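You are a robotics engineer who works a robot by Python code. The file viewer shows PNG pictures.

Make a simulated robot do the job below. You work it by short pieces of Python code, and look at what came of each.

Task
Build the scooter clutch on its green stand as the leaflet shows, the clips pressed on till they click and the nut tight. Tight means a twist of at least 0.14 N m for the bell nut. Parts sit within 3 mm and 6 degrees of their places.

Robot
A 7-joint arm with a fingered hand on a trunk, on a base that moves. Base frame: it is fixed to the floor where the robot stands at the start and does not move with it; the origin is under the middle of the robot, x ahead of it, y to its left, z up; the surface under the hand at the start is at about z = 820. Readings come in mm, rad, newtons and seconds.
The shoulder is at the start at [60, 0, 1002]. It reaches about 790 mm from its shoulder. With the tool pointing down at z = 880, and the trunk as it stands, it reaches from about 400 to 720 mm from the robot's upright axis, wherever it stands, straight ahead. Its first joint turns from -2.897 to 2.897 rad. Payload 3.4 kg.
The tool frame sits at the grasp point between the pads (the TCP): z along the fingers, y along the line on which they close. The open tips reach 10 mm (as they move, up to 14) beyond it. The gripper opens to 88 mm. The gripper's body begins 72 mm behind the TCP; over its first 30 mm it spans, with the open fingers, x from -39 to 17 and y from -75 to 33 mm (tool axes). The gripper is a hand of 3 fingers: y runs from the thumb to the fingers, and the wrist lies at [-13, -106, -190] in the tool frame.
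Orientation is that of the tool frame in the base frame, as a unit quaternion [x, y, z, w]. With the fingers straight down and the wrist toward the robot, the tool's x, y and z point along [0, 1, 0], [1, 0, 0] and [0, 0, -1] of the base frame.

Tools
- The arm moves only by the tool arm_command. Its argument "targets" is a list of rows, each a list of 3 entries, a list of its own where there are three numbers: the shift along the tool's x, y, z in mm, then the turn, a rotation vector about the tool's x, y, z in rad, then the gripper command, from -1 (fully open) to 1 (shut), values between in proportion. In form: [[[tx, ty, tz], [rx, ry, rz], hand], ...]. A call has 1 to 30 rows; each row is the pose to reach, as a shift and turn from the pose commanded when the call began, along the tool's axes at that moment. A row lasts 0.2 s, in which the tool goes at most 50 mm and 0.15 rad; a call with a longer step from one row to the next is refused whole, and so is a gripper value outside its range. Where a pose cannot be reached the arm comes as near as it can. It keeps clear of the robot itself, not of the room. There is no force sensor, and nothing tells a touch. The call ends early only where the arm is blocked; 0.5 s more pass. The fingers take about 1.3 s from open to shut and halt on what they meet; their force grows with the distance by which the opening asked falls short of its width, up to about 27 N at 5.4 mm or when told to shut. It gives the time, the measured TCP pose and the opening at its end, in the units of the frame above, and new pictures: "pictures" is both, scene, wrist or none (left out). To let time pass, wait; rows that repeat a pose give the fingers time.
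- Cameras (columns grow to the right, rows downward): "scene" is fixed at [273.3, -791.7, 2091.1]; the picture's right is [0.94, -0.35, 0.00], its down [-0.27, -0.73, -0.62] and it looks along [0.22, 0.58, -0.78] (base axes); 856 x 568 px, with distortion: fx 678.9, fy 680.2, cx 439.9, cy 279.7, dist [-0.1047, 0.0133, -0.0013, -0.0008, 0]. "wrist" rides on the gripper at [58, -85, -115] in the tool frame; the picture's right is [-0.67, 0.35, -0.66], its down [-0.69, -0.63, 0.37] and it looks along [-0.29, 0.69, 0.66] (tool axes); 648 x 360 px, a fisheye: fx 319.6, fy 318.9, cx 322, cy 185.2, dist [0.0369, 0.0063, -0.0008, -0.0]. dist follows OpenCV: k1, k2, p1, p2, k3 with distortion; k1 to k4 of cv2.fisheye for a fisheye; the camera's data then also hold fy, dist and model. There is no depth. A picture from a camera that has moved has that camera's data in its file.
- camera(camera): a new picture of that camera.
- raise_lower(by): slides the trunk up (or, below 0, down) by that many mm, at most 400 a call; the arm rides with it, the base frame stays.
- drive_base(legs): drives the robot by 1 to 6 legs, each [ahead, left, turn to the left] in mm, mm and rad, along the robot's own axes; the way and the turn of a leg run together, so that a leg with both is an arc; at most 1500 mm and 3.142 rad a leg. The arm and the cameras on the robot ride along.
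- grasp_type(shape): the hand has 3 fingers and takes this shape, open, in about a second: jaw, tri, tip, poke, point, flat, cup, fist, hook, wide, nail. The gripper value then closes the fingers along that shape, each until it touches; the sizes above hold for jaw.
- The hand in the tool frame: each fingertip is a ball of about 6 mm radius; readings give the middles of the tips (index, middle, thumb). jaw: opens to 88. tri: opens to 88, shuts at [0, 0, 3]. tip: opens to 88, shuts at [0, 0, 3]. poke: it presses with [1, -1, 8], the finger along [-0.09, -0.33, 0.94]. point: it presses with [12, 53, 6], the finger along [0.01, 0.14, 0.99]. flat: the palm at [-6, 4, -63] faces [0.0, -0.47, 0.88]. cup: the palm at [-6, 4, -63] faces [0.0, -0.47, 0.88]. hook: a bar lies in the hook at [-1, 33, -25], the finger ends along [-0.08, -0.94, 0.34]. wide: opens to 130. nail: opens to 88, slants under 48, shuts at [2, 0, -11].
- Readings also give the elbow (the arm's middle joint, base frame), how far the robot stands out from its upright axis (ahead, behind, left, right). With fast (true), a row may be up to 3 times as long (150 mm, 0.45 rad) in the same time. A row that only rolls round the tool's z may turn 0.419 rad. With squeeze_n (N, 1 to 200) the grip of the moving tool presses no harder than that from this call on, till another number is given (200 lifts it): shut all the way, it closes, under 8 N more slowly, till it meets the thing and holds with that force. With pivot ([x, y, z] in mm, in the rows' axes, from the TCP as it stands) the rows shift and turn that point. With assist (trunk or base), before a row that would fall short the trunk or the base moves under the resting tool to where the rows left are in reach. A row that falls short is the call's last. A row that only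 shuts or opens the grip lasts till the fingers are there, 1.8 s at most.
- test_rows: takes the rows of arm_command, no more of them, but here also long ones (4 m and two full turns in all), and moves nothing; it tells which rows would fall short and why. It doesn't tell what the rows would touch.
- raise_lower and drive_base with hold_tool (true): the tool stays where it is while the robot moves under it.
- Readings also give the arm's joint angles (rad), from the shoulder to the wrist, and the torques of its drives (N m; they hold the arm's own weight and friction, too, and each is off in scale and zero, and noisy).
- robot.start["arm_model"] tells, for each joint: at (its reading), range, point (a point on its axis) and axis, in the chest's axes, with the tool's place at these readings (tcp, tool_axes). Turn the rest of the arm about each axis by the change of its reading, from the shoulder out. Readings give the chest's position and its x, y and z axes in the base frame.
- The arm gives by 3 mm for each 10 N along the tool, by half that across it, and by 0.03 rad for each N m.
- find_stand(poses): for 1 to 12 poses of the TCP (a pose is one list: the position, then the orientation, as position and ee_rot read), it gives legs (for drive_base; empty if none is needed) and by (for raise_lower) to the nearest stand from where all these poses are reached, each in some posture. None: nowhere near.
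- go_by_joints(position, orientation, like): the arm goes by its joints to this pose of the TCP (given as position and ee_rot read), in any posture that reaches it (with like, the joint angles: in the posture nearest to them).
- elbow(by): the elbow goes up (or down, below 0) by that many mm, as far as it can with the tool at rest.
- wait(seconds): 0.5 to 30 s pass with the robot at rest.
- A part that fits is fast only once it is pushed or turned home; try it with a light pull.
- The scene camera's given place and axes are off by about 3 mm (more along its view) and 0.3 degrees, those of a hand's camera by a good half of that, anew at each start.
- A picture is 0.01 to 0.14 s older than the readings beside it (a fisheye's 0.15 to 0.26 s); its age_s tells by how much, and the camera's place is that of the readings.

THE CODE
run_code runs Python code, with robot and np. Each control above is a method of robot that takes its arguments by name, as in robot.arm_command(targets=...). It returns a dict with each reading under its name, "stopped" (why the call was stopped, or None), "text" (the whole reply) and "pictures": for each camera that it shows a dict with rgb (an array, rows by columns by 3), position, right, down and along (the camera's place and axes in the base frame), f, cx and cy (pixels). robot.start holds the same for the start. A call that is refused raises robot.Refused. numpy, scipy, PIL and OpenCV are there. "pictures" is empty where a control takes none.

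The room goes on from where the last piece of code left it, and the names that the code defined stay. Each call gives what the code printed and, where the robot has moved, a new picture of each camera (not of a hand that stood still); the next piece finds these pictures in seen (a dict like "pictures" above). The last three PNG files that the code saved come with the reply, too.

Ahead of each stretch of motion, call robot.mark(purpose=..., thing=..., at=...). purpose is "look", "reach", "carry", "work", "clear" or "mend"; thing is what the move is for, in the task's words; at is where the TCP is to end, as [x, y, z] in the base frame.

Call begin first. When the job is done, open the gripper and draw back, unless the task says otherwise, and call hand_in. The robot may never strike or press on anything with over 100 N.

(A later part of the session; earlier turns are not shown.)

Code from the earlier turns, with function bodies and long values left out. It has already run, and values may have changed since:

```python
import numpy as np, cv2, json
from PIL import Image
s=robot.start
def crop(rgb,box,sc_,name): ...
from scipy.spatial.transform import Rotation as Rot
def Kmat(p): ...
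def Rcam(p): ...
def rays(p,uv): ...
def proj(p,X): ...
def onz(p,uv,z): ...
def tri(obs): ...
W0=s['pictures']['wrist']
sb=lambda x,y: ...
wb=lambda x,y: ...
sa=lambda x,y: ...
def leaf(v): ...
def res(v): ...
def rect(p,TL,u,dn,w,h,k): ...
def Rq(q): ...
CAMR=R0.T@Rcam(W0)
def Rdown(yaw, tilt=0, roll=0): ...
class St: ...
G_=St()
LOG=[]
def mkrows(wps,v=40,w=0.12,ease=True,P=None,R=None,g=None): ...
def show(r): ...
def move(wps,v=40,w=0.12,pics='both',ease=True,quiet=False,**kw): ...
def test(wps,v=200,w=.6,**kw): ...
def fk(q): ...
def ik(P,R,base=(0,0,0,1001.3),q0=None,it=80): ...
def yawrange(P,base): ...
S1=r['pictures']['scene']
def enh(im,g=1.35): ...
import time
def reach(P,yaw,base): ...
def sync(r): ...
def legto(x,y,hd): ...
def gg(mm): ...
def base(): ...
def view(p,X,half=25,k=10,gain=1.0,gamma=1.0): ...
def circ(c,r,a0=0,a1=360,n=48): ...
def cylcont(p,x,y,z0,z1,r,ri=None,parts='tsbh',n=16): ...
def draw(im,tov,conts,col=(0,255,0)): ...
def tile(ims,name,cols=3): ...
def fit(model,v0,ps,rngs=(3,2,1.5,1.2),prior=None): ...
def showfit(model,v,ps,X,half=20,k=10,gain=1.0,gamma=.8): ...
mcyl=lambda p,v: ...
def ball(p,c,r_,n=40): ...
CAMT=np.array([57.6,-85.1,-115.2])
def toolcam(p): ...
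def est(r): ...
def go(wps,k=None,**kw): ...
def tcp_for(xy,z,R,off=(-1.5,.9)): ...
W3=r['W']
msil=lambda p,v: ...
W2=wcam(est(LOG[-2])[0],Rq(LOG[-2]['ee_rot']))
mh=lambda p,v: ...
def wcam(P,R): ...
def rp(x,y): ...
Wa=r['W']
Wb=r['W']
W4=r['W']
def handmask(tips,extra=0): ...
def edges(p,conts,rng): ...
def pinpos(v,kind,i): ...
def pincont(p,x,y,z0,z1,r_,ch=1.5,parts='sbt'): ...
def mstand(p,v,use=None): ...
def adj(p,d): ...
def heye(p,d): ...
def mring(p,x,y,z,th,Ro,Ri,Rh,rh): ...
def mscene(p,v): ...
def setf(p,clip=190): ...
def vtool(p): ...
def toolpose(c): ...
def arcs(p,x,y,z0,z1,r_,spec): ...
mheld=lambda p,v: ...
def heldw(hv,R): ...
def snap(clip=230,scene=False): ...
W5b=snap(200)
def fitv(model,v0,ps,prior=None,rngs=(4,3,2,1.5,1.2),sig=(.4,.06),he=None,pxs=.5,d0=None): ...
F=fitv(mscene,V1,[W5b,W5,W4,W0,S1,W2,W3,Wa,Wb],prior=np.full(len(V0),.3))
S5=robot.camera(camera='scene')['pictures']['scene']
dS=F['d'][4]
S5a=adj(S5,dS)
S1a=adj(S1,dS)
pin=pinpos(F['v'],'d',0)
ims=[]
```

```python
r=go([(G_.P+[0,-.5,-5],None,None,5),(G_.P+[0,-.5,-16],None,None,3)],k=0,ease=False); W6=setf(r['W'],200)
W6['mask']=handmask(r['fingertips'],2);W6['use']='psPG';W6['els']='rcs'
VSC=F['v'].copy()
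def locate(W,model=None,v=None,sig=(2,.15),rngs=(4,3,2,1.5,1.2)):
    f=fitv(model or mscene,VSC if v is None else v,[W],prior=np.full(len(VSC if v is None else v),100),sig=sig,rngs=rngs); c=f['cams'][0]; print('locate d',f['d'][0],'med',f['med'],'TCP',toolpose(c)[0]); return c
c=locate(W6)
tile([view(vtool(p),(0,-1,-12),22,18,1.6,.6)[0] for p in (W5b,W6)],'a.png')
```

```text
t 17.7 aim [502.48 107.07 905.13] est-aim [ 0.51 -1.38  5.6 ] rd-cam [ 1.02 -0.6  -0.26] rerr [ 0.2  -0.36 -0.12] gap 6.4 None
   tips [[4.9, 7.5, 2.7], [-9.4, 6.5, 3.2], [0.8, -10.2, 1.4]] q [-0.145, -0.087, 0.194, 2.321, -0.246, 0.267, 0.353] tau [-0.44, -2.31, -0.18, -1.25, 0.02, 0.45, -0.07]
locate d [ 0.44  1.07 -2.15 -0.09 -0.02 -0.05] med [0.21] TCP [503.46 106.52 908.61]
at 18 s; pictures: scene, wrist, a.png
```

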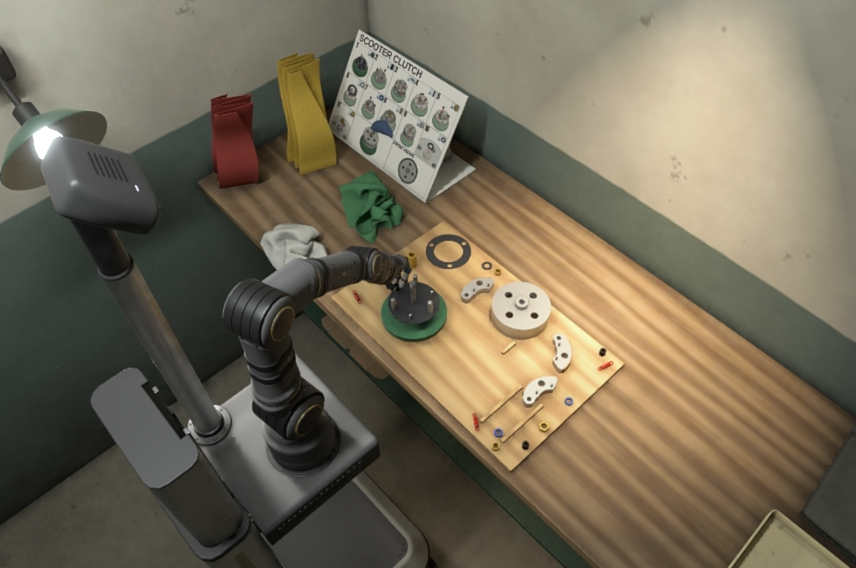

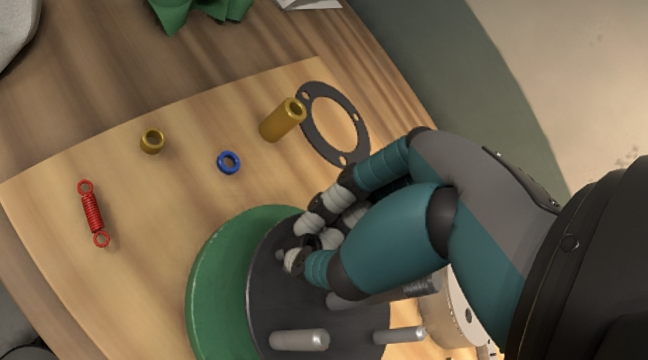

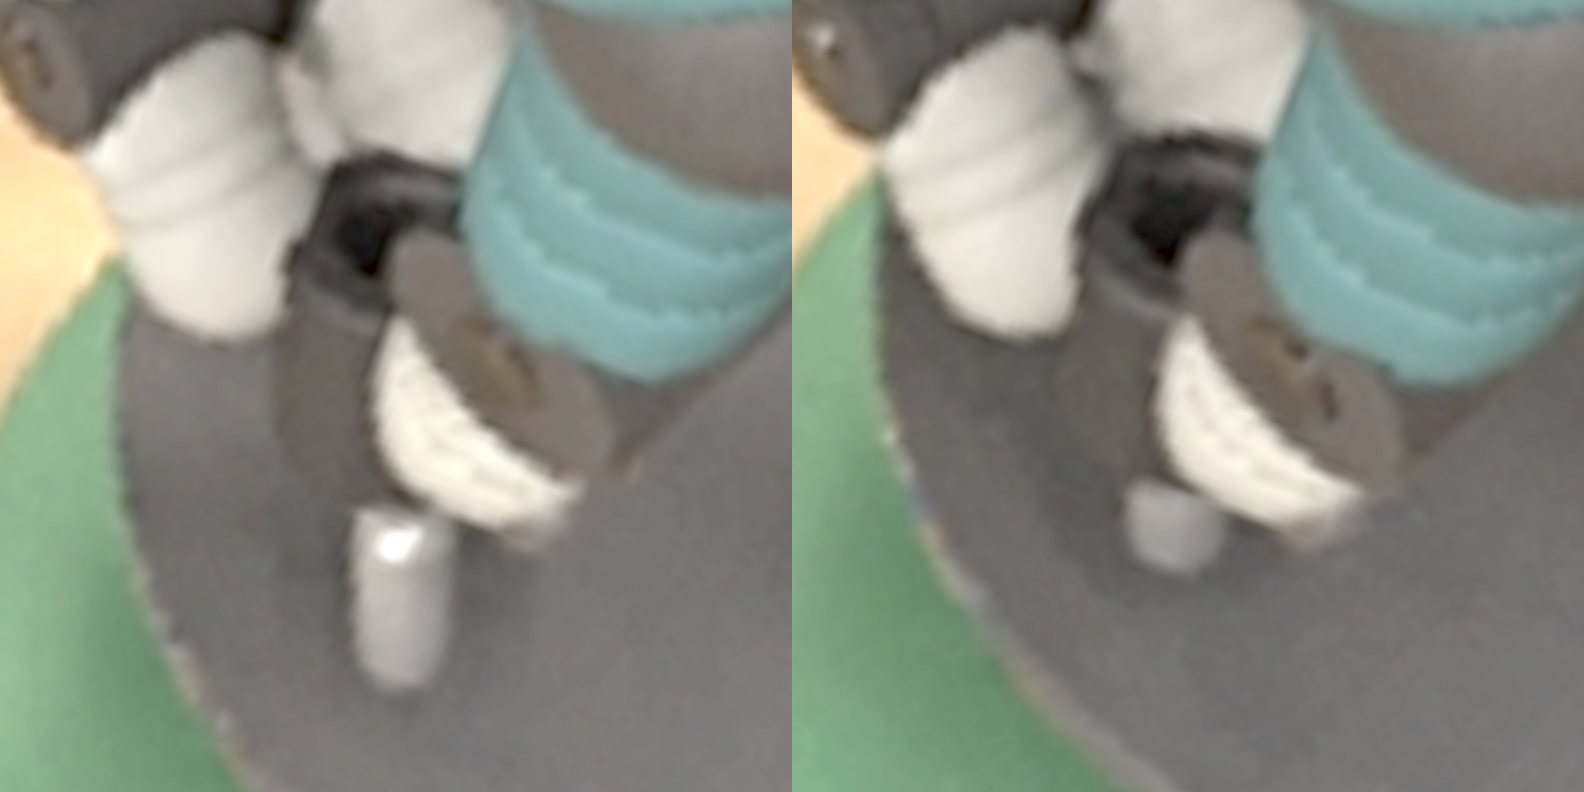

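```python
W5b['use']='psPG'
c5=locate(W5b); c6=locate(W6)
for nm,sig in (('free',(5,1)),('fixrot',(5,.01))):
    a=locate(W5b,sig=sig);b=locate(W6,sig=sig)
S6=adj(r['S'],dS)
ims=[]
for p in (S5a,S6):
    im,tov,_=view(p,(*pin,900),24,16,2,.6); ims.append(draw(im,tov,cylcont(p,*pin,880.5,894.5,2.9)))
for c in (c5,c6):
    im,tov,_=view(c,(*pin,895),24,16,2,.6); ims.append(draw(im,tov,cylcont(c,*pin,880.5,894.5,2.9)))
tile(ims,'a.png',2)
def force(rr,ref):
    q=np.array(rr['joint angles']);x,Rx,ps,ax=fk(q);J=np.cross(ax,(x-ps)/1000)
    dt=np.array(rr['joint torques'])-np.array(ref['joint torques']); wt=1/np.array([.3,.5,.3,.3,.08,.08,.04])
    f=np.linalg.lstsq(J*wt[:,None],-dt*wt,rcond=None)[0]; return np.array(rr['chest axes']).T@f
print(force(LOG[-1],LOG[-2]))
```

```text
locate d [-0.36  0.52  1.34 -0.14 -0.07 -0.03] med [0.18] TCP [503.13 107.69 921.96]
locate d [ 0.44  1.07 -2.15 -0.09 -0.02 -0.05] med [0.21] TCP [503.46 106.52 908.61]
locate d [-0.45  0.65  1.35 -0.18 -0.09 -0.04] med [0.18] TCP [503.08 107.74 922.01]
locate d [ 0.4   1.16 -2.15 -0.11 -0.03 -0.05] med [0.21] TCP [503.44 106.54 908.62]
locate d [-0.03  0.02  1.32 -0.   -0.    0.  ] med [0.2] TCP [503.32 107.52 921.82]
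locate d [ 0.6   0.71 -2.26 -0.    0.   -0.  ] med [0.2] TCP [503.58 106.4  908.47]
[ 0.57 -0.04  8.08]
at 18 s; pictures: a.png
```

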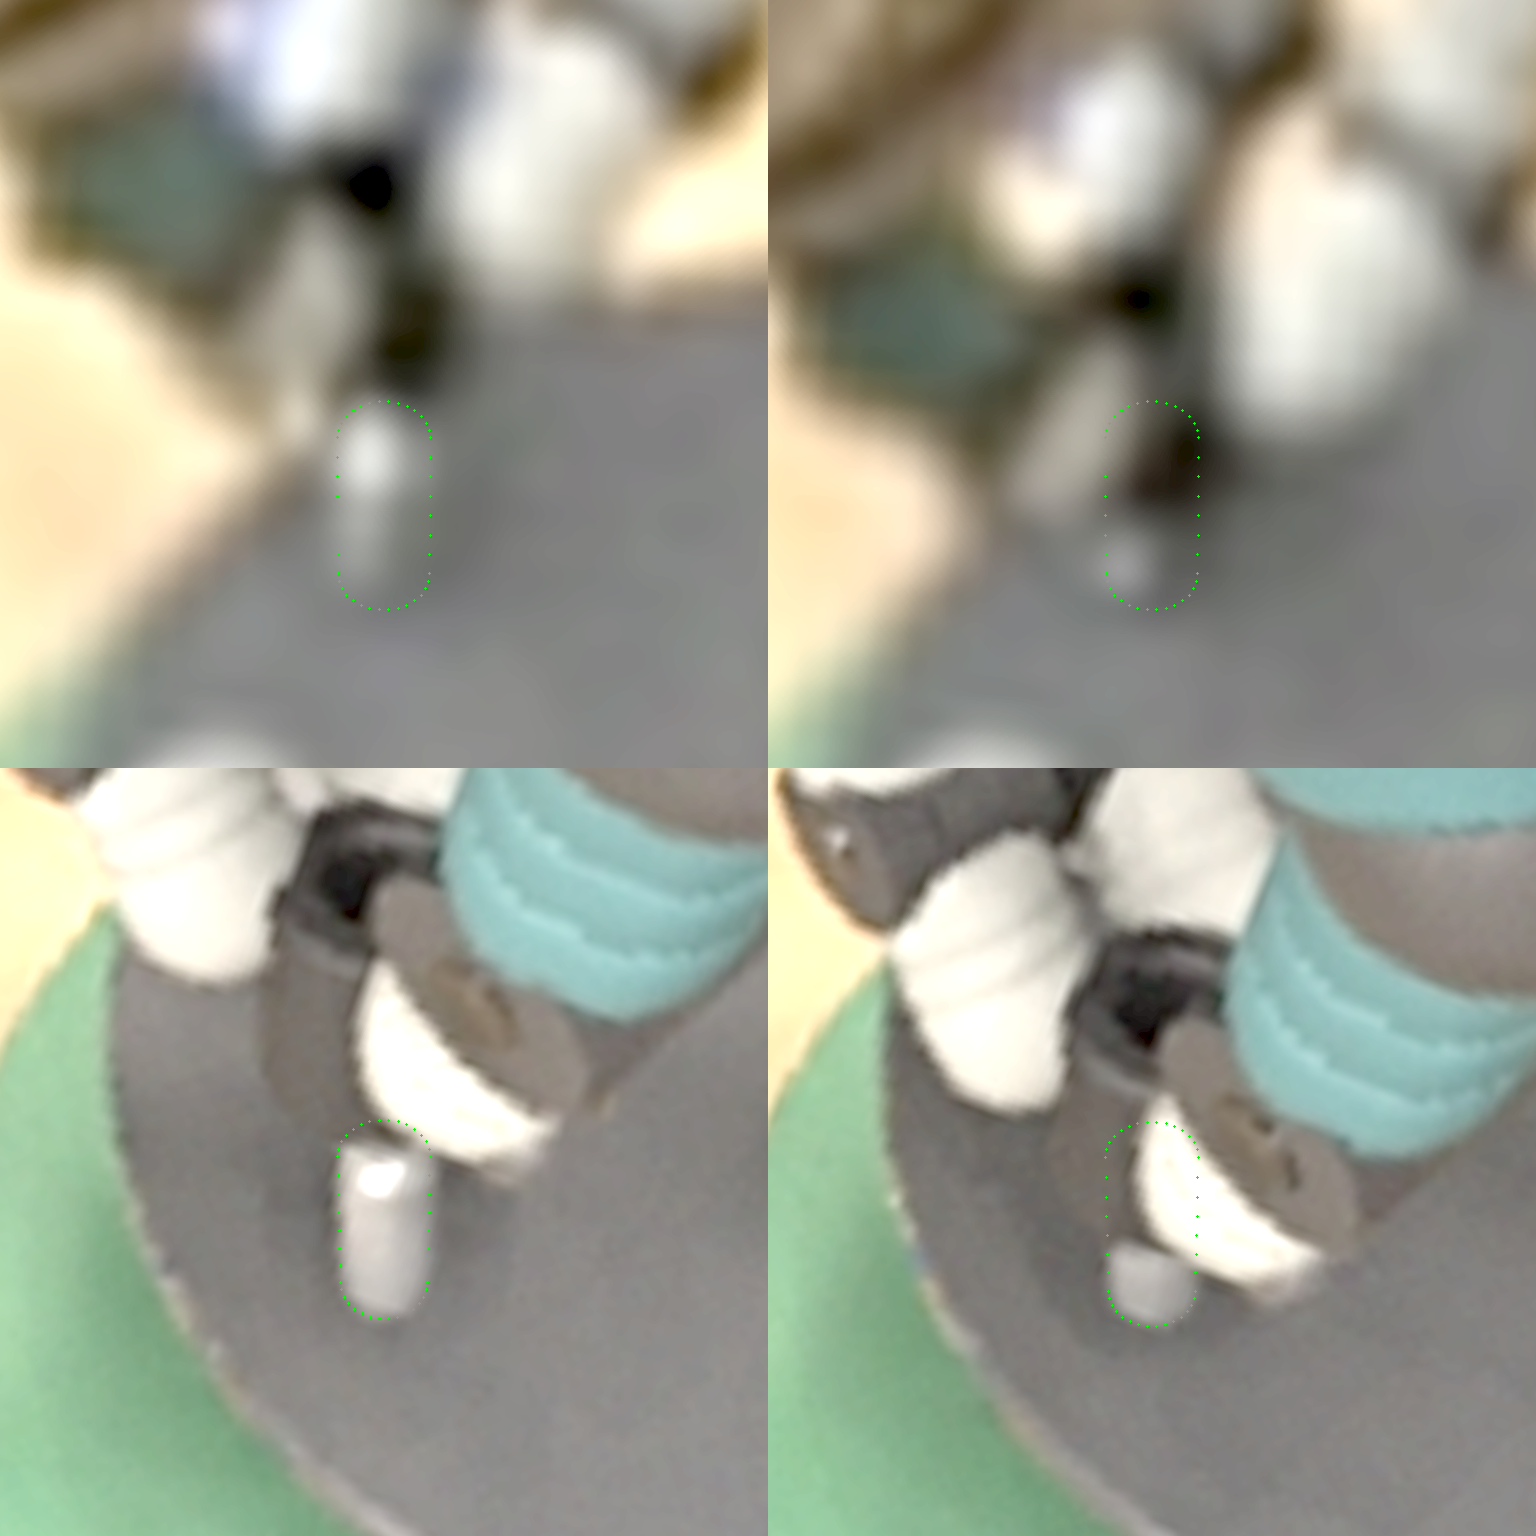

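```python
robot.mark(purpose='work',thing='first damper',at=[504,107,899])
p=G_.P.copy()
r=go([(p+[0.3,.2,6],None,None,3),(p+[1.1,.6,6],None,None,1),(p+[1.1,.6,-1],None,None,2.5)],k=0,ease=False); W7=setf(r['W'],200)
W7['mask']=handmask(r['fingertips'],2);W7['use']='psPG';W7['els']='rcs'; c7=locate(W7); print(force(r,LOG[-3]))
ims=[]
for c in (c6,c7):
    im,tov,_=view(c,(*pin,895),24,16,2,.6); ims.append(draw(im,tov,cylcont(c,*pin,880.5,894.5,2.9)))
tile(ims,'a.png',2)
```

```text
t 19.3 aim [503.58 107.67 904.13] est-aim [-0.45 -0.59  2.51] rd-cam [-0.25  1.22  0.32] rerr [-0.05 -0.1  -0.02] gap 6.4 None
   tips [[4.5, 9.4, 3.3], [-9.4, 6.5, 3.2], [0.8, -10.2, 1.4]] q [-0.143, -0.077, 0.195, 2.321, -0.251, 0.26, 0.356] tau [-0.16, -4.95, -1.07, -3.61, 0.02, -0.16, -0.12]
locate d [ 0.42  0.44 -1.   -0.05 -0.11 -0.11] med [0.2] TCP [503.77 107.24 905.83]
[-0.11  1.14  1.29]
at 19 s; pictures: scene, wrist, a.png
```

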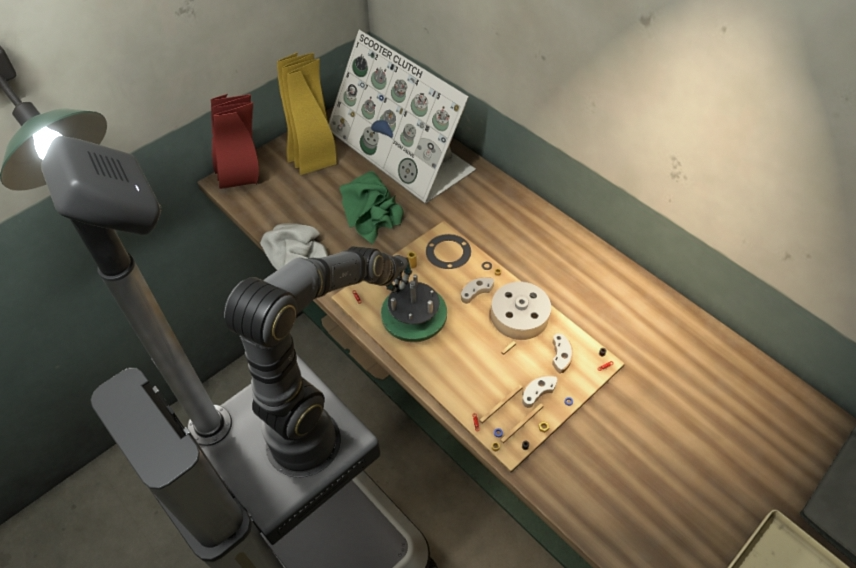

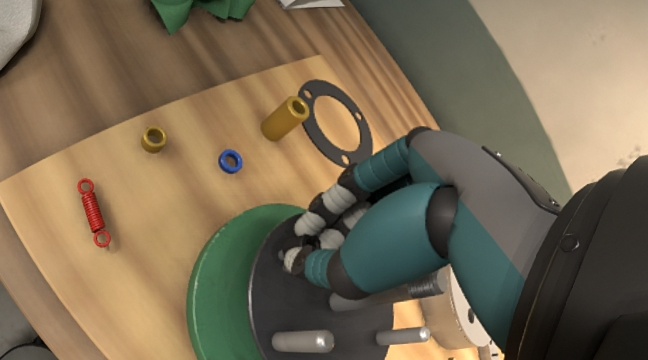

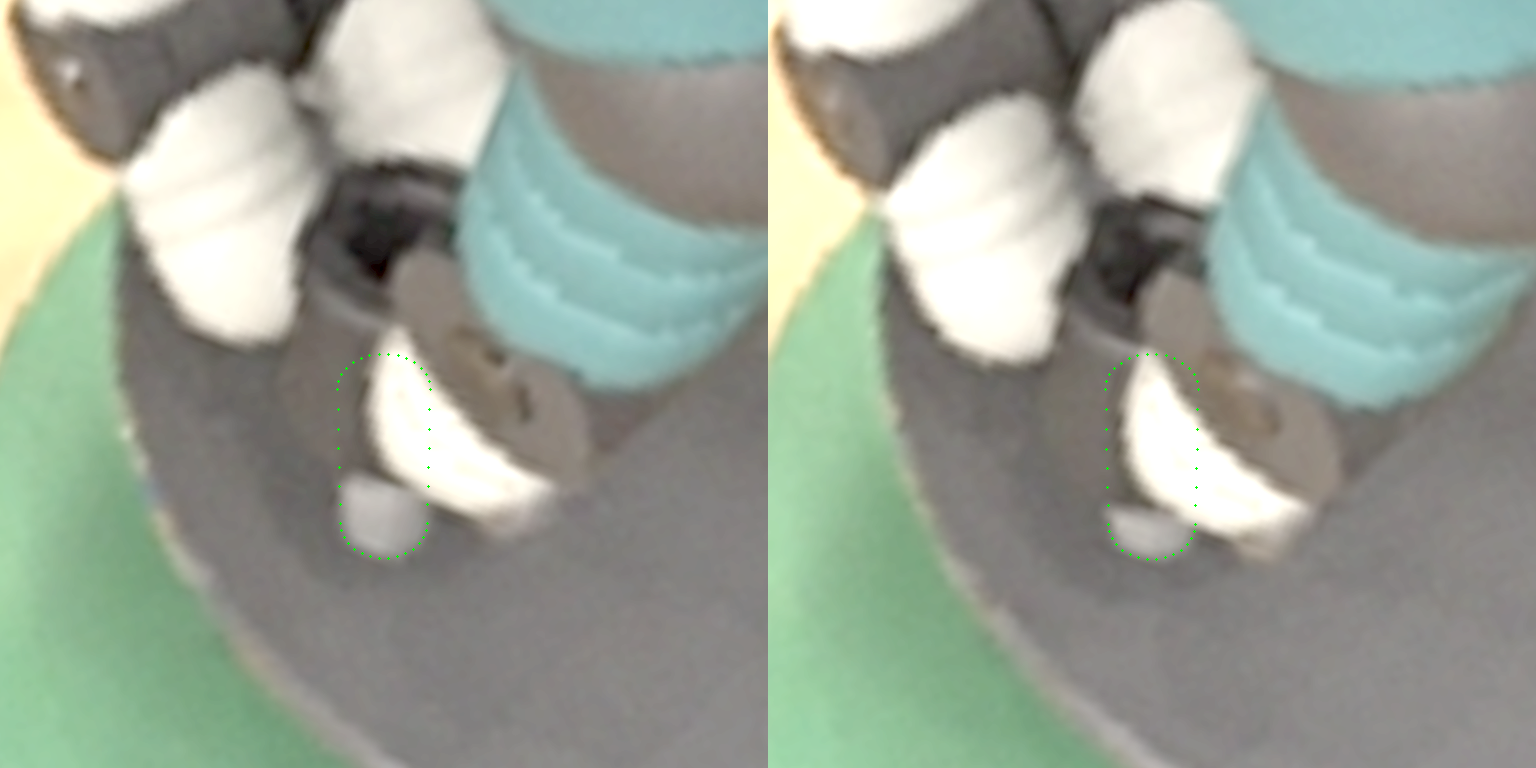

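```python
ref=LOG[-3]
r=go([(G_.P+[0,0,-11],None,None,3)],k=0,ease=False); W8=setf(r['W'],200)
W8['mask']=handmask(r['fingertips'],2);W8['use']='psPG';W8['els']='rcs'; c8=locate(W8); print(force(r,ref))
im,tov,_=view(c8,(*pin,890),24,16,2,.6); tile([draw(im,tov,cylcont(c8,*pin,880.5,894.5,6.7))],'a.png')
```

```text
t 20.6 aim [503.58 107.67 893.13] est-aim [1.2  0.31 4.16] rd-cam [ 1.25 -0.18  0.22] rerr [-0.05 -0.1  -0.02] gap 6.5 None
   tips [[4.9, 8.3, 3.7], [-9.4, 6.5, 3.2], [-0.5, -9.7, 2.7]] q [-0.129, -0.047, 0.213, 2.328, -0.318, 0.227, 0.421] tau [-0.4, -4.67, -0.35, -3.21, 0.03, -0.1, -0.03]
locate d [-0.26 -0.34 -2.34 -0.02 -0.11 -0.11] med [0.21] TCP [504.74 107.41 895.15]
[0.9  0.41 2.05]
at 21 s; pictures: scene, wrist, a.png
```

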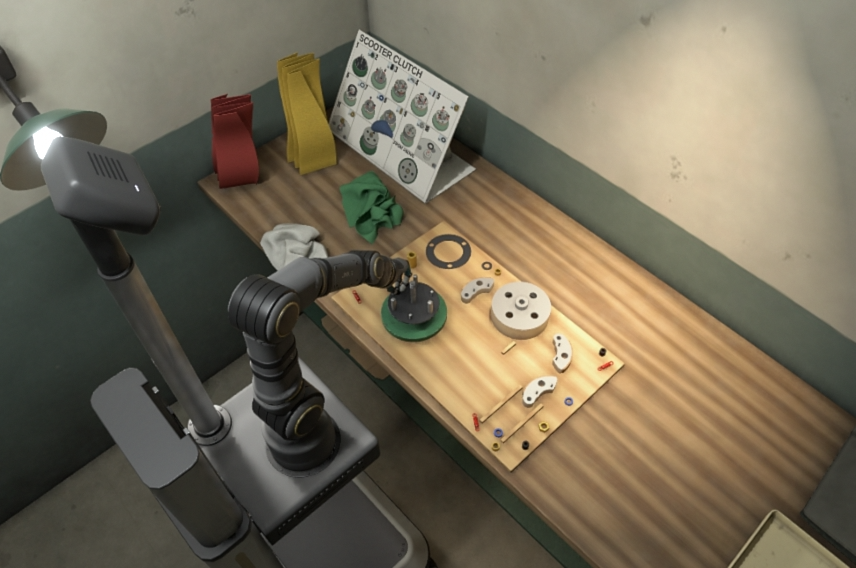

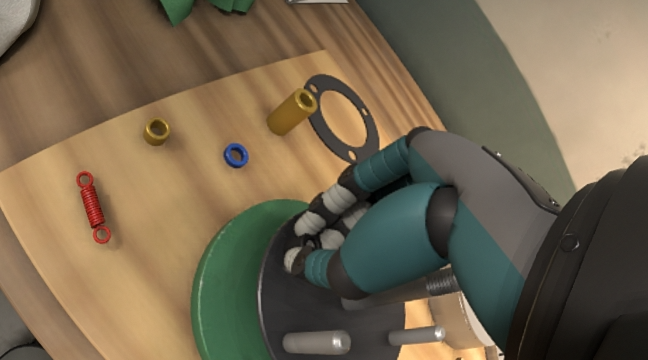

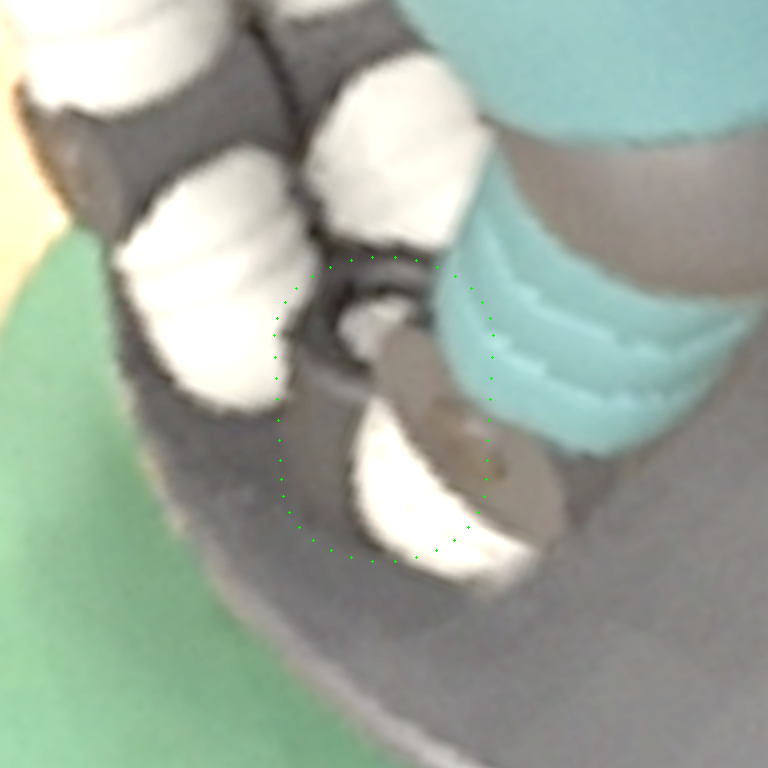

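```python
r=go([(G_.P+[0,0,-2],None,None,2)],k=0,ease=False,pics='wrist'); print(force(r,ref))
robot.mark(purpose='clear',thing='first damper',at=[504,107,950])
r=go([(None,None,gg(26))],k=0,pics='wrist'); W9=setf(r['W'],200); W9['mask']=handmask(r['fingertips'],2)
G_.P=G_.P+[0,0,2]
robot.mark(purpose='reach',thing='second damper',at=[630,-312,846])
r=go([(G_.P+[0,0,25],None,None,15),([503,95,975],Rdown(30),gg(30)),([530,-10,1000],Rdown(5),gg(34))],v=40); W10=setf(r['W'],200);W10['mask']=handmask(r['fingertips'],2)
def side(p,k=6):
    q=toolcam(p); im=rect(q,np.array([0,-80,-110.]),np.array([0,1.,0]),np.array([0,0,1.]),150,130,k); im=((im/255.)**.7*255).astype(np.uint8)
    for y in range(-80,70,10): cv2.line(im,((y+80)*k,0),((y+80)*k,130*k),(255,255,0) if y==0 else (90,90,90),1)
    for z in range(-110,20,10): cv2.line(im,(0,(z+110)*k),(150*k,(z+110)*k),(255,255,0) if z==0 else (90,90,90),1)
    return im
tile([side(W8),side(W2)],'a.png')
tile([view(W9,(*pin,890),24,16,2,.6)[0],view(W10,(530,70,890),80,6,1.3,.7)[0]],'b.png')
```

```text
t 21.2 aim [503.58 107.67 891.13] est-aim [0.75 0.68 5.51] rd-cam [ 1.13 -0.5   0.52] rerr [ 0.15 -0.21 -0.12] gap 6.8 None
   tips [[4.2, 7.9, 3.2], [-10.1, 7.3, 2.9], [-0.5, -9.7, 2.7]] q [-0.127, -0.047, 0.216, 2.334, -0.332, 0.222, 0.436] tau [-0.34, -2.94, 0.18, -1.61, 0.0, 0.23, -0.02]
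[ 0.65 -0.47  7.06]
t 22.5 aim [503.58 107.67 891.13] est-aim [-0.06 -1.08  2.62] rd-cam [ 0.15 -0.78  1.7 ] rerr [ 0.    0.   -0.02] gap 26.5 None
   tips [[5.3, 19.1, 2.5], [-9.6, 18.5, 3.1], [0.4, -18.6, 2.2]] q [-0.126, -0.044, 0.216, 2.337, -0.335, 0.218, 0.44] tau [-0.42, -5.98, -0.53, -4.63, 0.02, -0.33, -0.03]
t 24.5 aim [ 530.  -10. 1000.] est-aim [-0.06  0.3  -0.67] rd-cam [-1.68  1.8  -0.06] rerr [-0.1   0.4   0.11] gap 35.2 None
   tips [[5.1, 22.5, 2.6], [-9.7, 22.6, 3.4], [-0.4, -24.4, 1.7]] q [0.065, -0.38, 0.157, 2.272, -0.291, 0.674, 0.586] tau [-0.02, -3.23, -0.39, -5.41, -0.16, -0.28, 0.03]
at 24 s; pictures: scene, wrist, a.png, b.png
```

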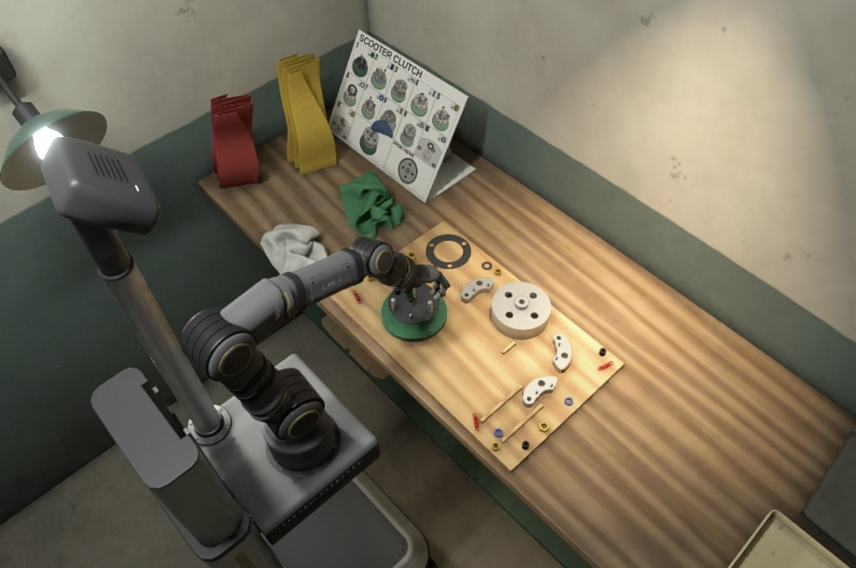

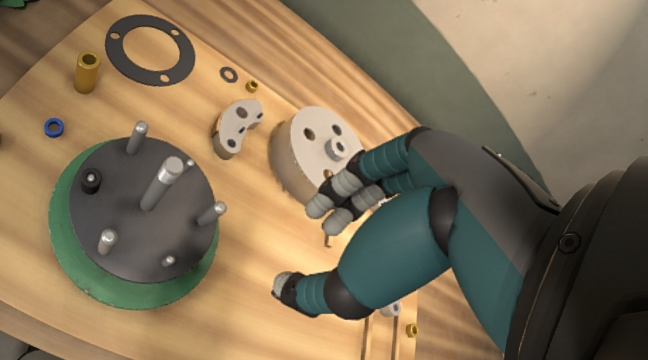

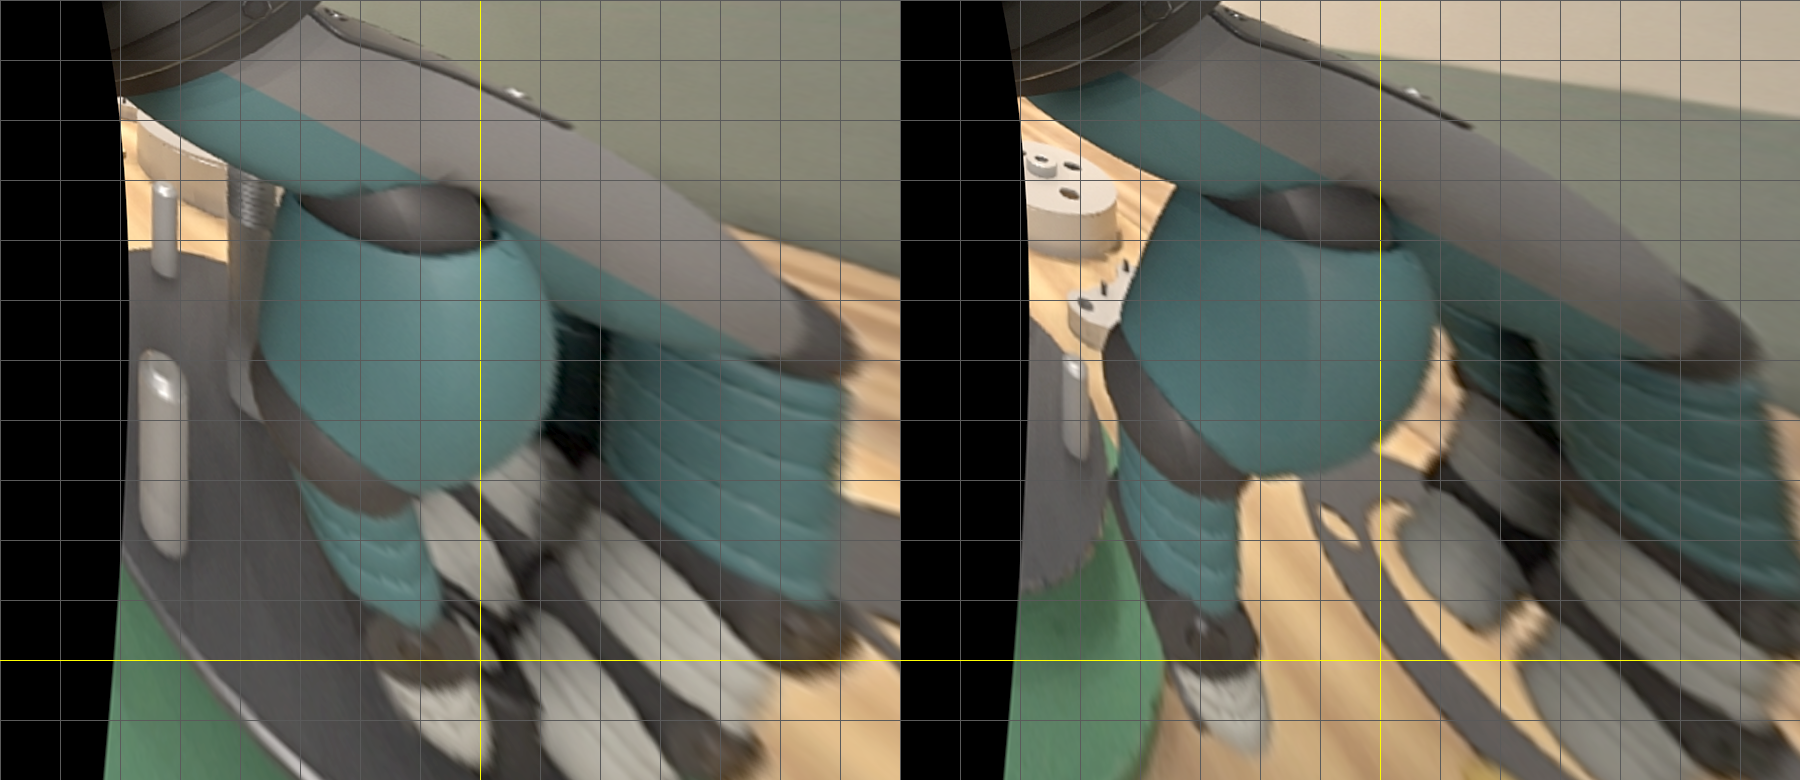

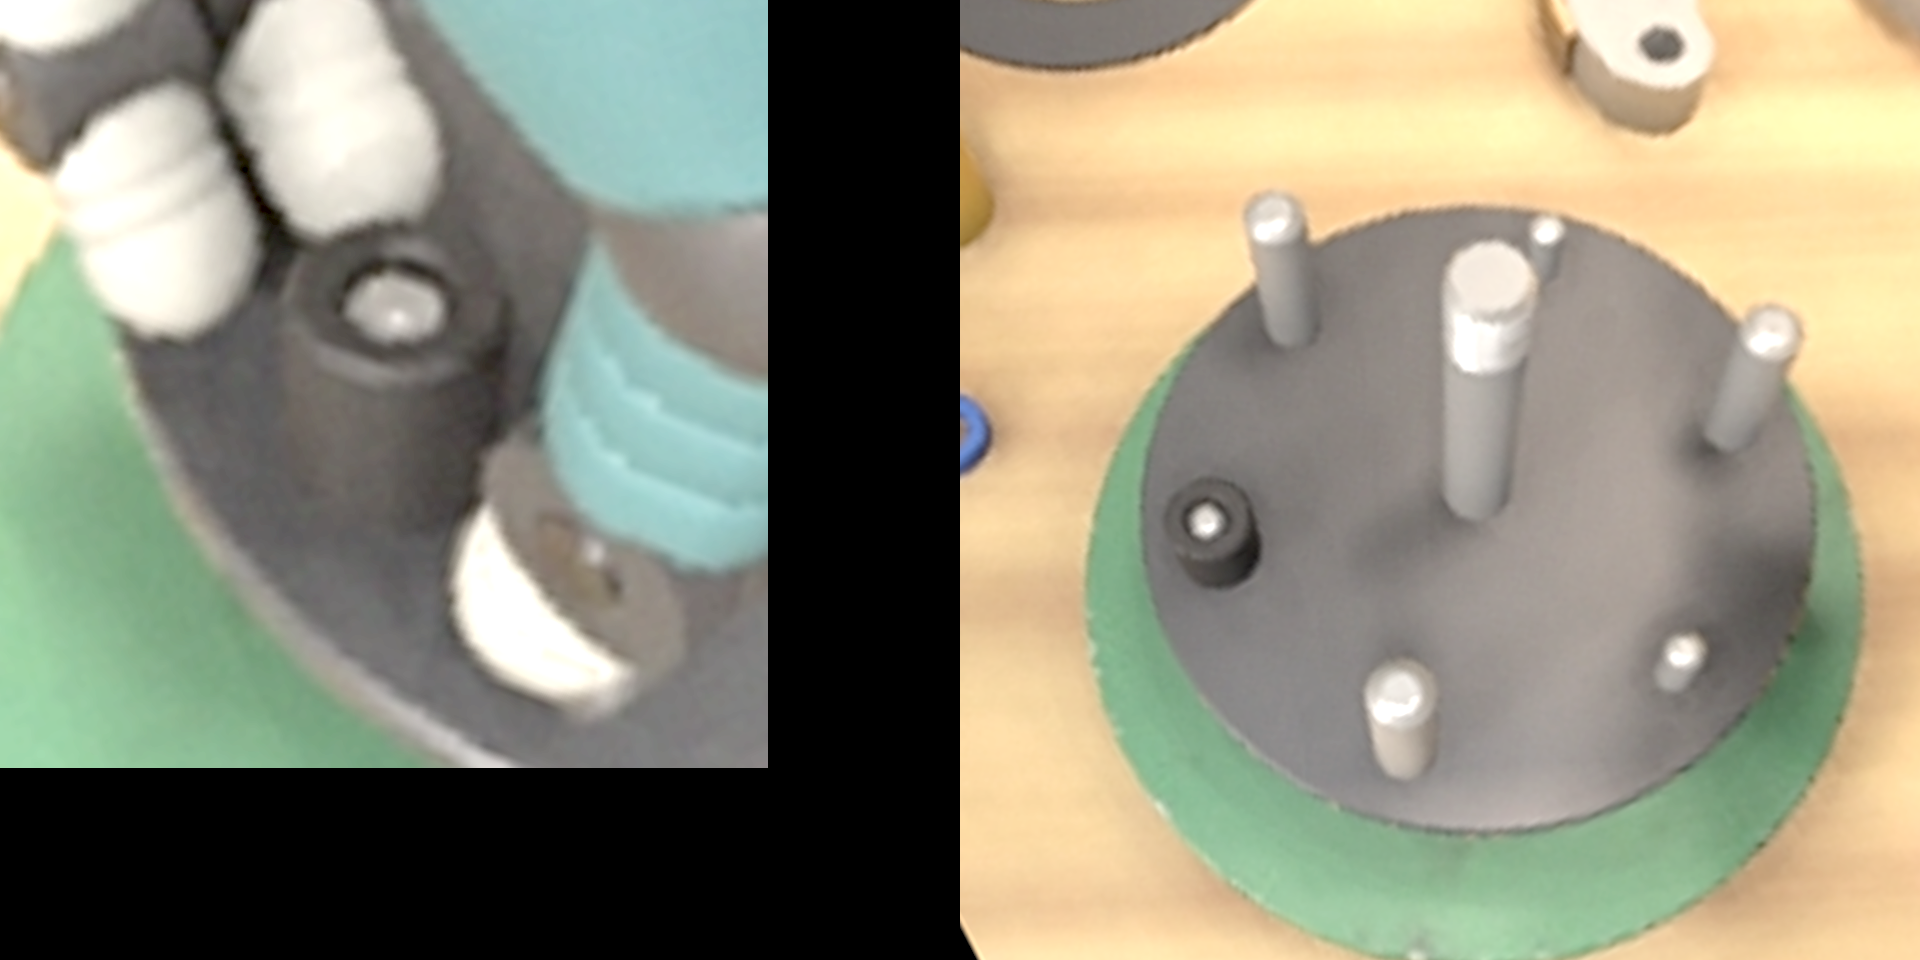

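```python
def mstand(p,v,use=None):
    use=use or p.get('use','pdsPG'); c=[]; skip=p.get('skip','')
    az=np.degrees(np.arctan2(p['position'][1]-v[1],p['position'][0]-v[0]))
    for i in range(3):
        if 'p' in use and 'p%d'%i not in skip: c+=pincont(p,*pinpos(v,'p',i),v[2],v[2]+v[6],v[5])
        if 'D%d'%i in use: c+=cylcont(p,*pinpos(v,'d',i),v[2],v[2]+14,6.7)
        elif 'd' in use and 'd%d'%i not in skip: c+=pincont(p,*pinpos(v,'d',i),v[2],v[2]+v[10],v[9],1.2)
    if 's' in use: c+=cylcont(p,v[0],v[1],v[2],v[2]+v[12]-18,v[11],parts='sb')+cylcont(p,v[0],v[1],v[2],v[2]+v[12],5.9,parts='t')
    if 'P' in use: c.append(circ((v[0],v[1],v[2]-.5),v[13],az+80,az+280,50))
    if 'G' in use: c.append(circ((v[0],v[1],v[15]),v[14],az+80,az+115,12));c.append(circ((v[0],v[1],v[15]),v[14],az-115,az-80,12))
    return c
W10['use']='pdsPGD0';W10['els']='rc'; W9['use']='psPG';W9['els']='rcs'
VIEWS=[W10,W5b,W4,W0,S1,W2,W3,Wa,Wb,W6,W7,W8,W9]
for p in VIEWS:
    if p is not S1: p['sig']=(.9,.1)
W5b['sig']=(1.5,.1)
V1=VSC.copy(); V1[9]=2.9;V1[10]=13.5
pr=np.full(len(V1),.3); pr[9]=pr[10]=8
t0=time.time();F=fitv(mscene,V1,VIEWS,prior=pr,he=(1.3,.17),rngs=(4,3,2,1.5,1.2,1));print(time.time()-t0)
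for k in('v','sd','d','he','med'):print(k,F[k])
tile(showfit(mscene,F['v'],F['cams'][:1],(530,70,890),80,7,1.3,.7),'a.png')
c10=F['cams'][0]
Image.fromarray(rect(c10,np.array([780,170,847.]),np.array([0,-1.,0]),np.array([-1.,0,0]),150,150,8)).save('b.png')
```

```text
13.29301142692566
v [530.63  68.51 882.46  64.53  45.97   4.86  35.38  45.27  59.31   2.47  13.53   5.49  68.82  57.04  74.43 846.54 831.2  672.1  218.78  13.05  56.3   34.88
  45.78   4.79 525.04 182.52   4.34   8.83 469.6  202.54   8.81   5.39 521.77 219.46]
sd [0.85 0.85 1.1  0.12 0.09 0.02 0.11 0.1  0.09 0.04 0.11 0.05 0.21 0.12 0.25 1.26 1.14 1.   1.02 0.15 0.11 0.08 0.11 0.06 0.87 0.87 0.17 0.05 0.85 0.85 0.2
 0.03 0.89 0.89]
d [[ 0.22  0.88  0.26  0.29  0.31  0.76]
 [-0.25  0.03  3.11 -0.1  -0.01 -0.04]
 [-1.07 -0.22 -1.31  0.1  -0.15 -0.15]
 [-0.03 -0.15  0.33  0.02 -0.07 -0.07]
 [ 0.61  1.26 -0.05 -0.07  0.07 -0.21]
 [ 0.53  0.03 -0.46  0.01 -0.   -0.11]
 [ 0.52  0.39 -0.68  0.01 -0.03  0.02]
 [-0.73 -0.39  0.87 -0.03 -0.05 -0.  ]
 [-0.03 -0.28  0.11 -0.01 -0.01  0.02]
 [ 0.5   0.63 -0.31 -0.07  0.04 -0.07]
 [ 0.49 -0.02  0.87 -0.03 -0.05 -0.12]
 [-0.19 -0.78 -0.44 -0.02 -0.04 -0.12]
 [ 0.   -0.03 -0.65 -0.04 -0.06 -0.1 ]]
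he [ 0.4  -0.37  0.61  0.06 -0.13 -0.04]
med [0.32 0.18 0.15 0.2  0.21 0.14 0.17 0.19 0.09 0.16 0.18 0.16 0.18]
at 24 s; pictures: a.png, b.png
```

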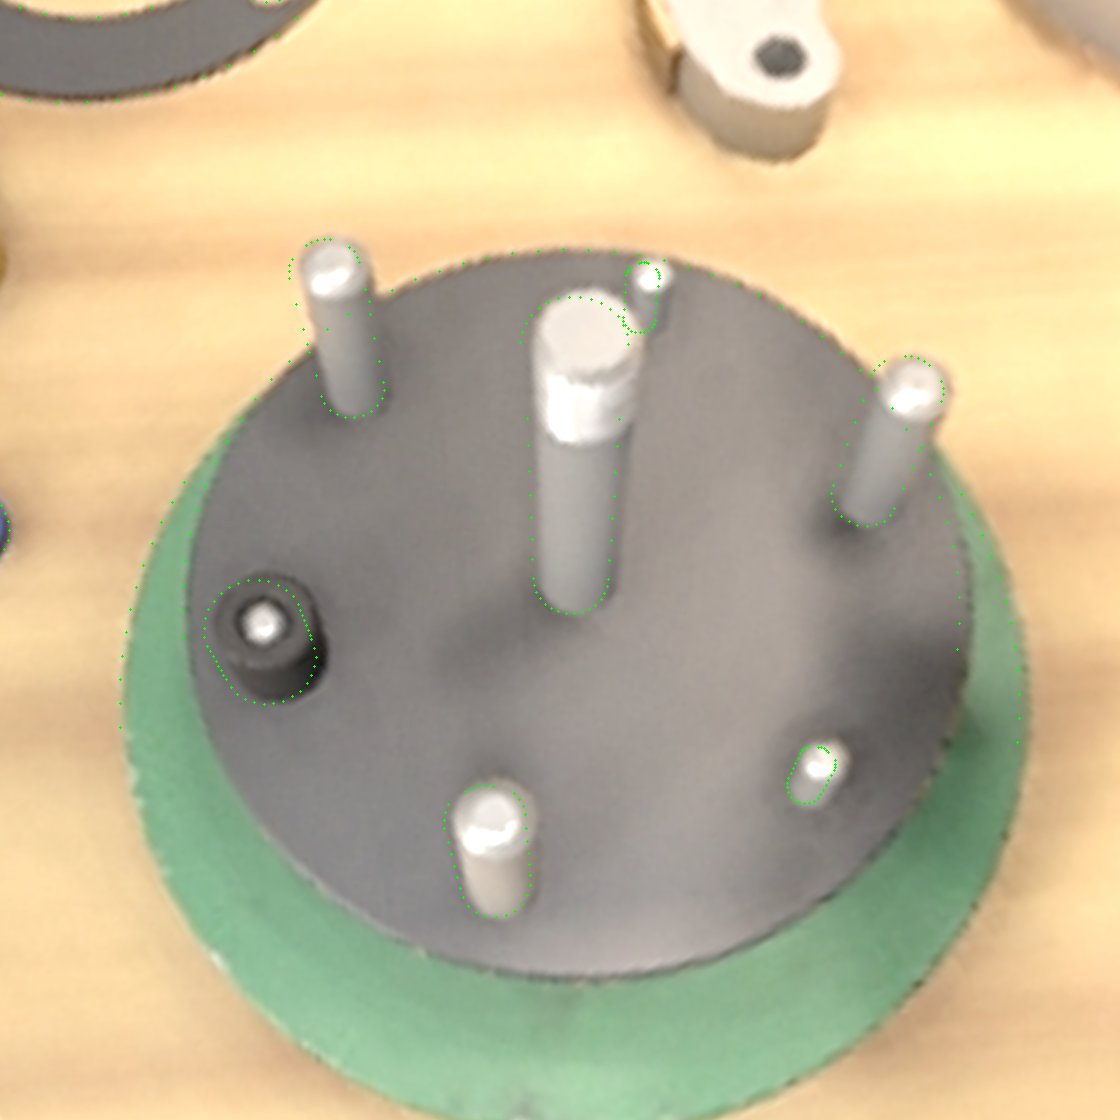

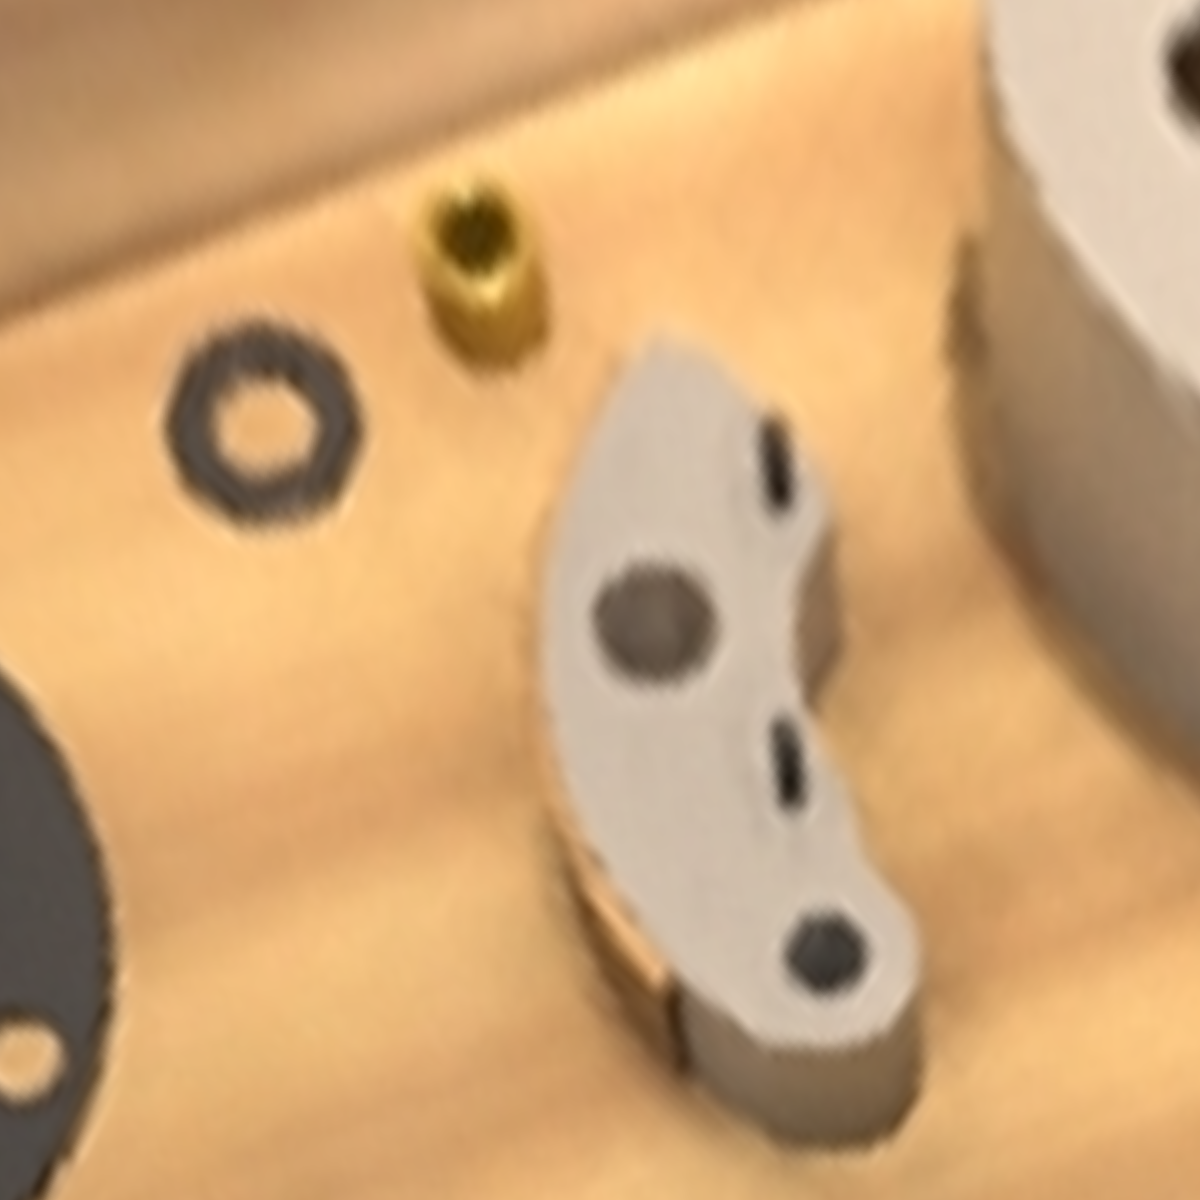

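```python
def snap(clip=200):
    time.sleep(.2)
    rr=robot.camera(camera='wrist'); p=rr['pictures']['wrist']; L=G_.last
    R=Rcam(p)@CAMR.T; e=p['position']-R@CAMT
    same='wrist' in L['pictures'] and np.allclose(L['pictures']['wrist']['position'],p['position'])
    if same or 'wrist' not in L['pictures']:
        if np.linalg.norm(e-L['position'])<3: e=(e+np.array(L['position']))/2; R=Rot.from_matrix([R,Rq(L['ee_rot'])]).mean().as_matrix()
    q=wcam(e,R); q['rgb']=p['rgb']; setf(q,clip)
    q['tips']=L['fingertips']; q['mask']=handmask(q['tips'],2); q['Pe']=e; q['same']=same; q['sig']=(.9,.1)
    return q
W10b=snap(); print(W10b['Pe'],W10b['same'],toolpose(W10)[0],LOG[-1]['position'],Rot.from_matrix(Rcam(W10b)@Rcam(W10).T).as_rotvec(degrees=True))
g1=cv2.cvtColor(W10['rgb'],cv2.COLOR_RGB2GRAY).astype(np.float32);g2=cv2.cvtColor(W10b['rgb'],cv2.COLOR_RGB2GRAY).astype(np.float32)
for y0,x0 in ((10,80),(120,50),(210,60),(90,200)): print(cv2.phaseCorrelate(g1[y0:y0+100,x0:x0+100],g2[y0:y0+100,x0:x0+100]))
W10b['use']='pdsPGD0';W10b['els']='rc'; VIEWS[0]=W10b
F=fitv(mscene,V1,VIEWS,prior=pr,he=(1.3,.17),rngs=(4,3,2,1.5,1.2,1))
for k in('v','d','he','med'):print(k,F[k])
tile(showfit(mscene,F['v'],F['cams'][:1],(530,70,890),80,7,1.3,.7),'a.png')
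```

```text
[529.8   -9.7  999.23] True [529.96  -9.79 999.53] [529.1, -8.8, 999.3] [ 0.01  0.16 -0.03]
((-0.008859457785092673, -0.004414094696379323), 0.996319129371643)
((0.007380444239899475, 0.007917783329411066), 1.0089097669601441)
((0.06738722426141663, -0.02568353295713166), 1.0015733590126037)
((0.038978937267295066, 0.04274063758364832), 1.0045856904983521)
v [530.63  68.25 882.25  64.49  46.01   4.87  35.45  45.22  59.24   2.45  13.51   5.49  68.99  57.16  74.54 846.51 831.41 671.9  218.48  12.98  56.27  34.88
  45.77   4.81 524.86 182.33   4.37   8.81 469.47 202.37   8.81   5.39 521.63 219.23]
d [[-0.39  1.5  -0.01  0.21  0.12  0.74]
 [-0.23  0.04  3.13 -0.11  0.01 -0.05]
 [-0.96 -0.27 -1.21  0.1  -0.11 -0.14]
 [ 0.16 -0.48  0.51  0.02 -0.02 -0.05]
 [ 1.28  0.7  -0.3  -0.05  0.09 -0.18]
 [ 0.56 -0.02 -0.53  0.01  0.   -0.11]
 [ 0.57  0.34 -0.67  0.01 -0.03  0.02]
 [-0.66 -0.43  0.9  -0.03 -0.05 -0.  ]
 [ 0.03 -0.32  0.14 -0.01 -0.01  0.02]
 [ 0.52  0.64 -0.29 -0.07  0.06 -0.07]
 [ 0.5  -0.01  0.87 -0.03 -0.02 -0.13]
 [-0.17 -0.76 -0.44 -0.02 -0.02 -0.13]
 [ 0.02 -0.03 -0.66 -0.03 -0.04 -0.11]]
he [ 0.36 -0.62  0.56  0.03 -0.12 -0.01]
med [0.26 0.18 0.16 0.19 0.2  0.14 0.17 0.2  0.1  0.17 0.18 0.16 0.17]
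at 24 s; pictures: a.png
```

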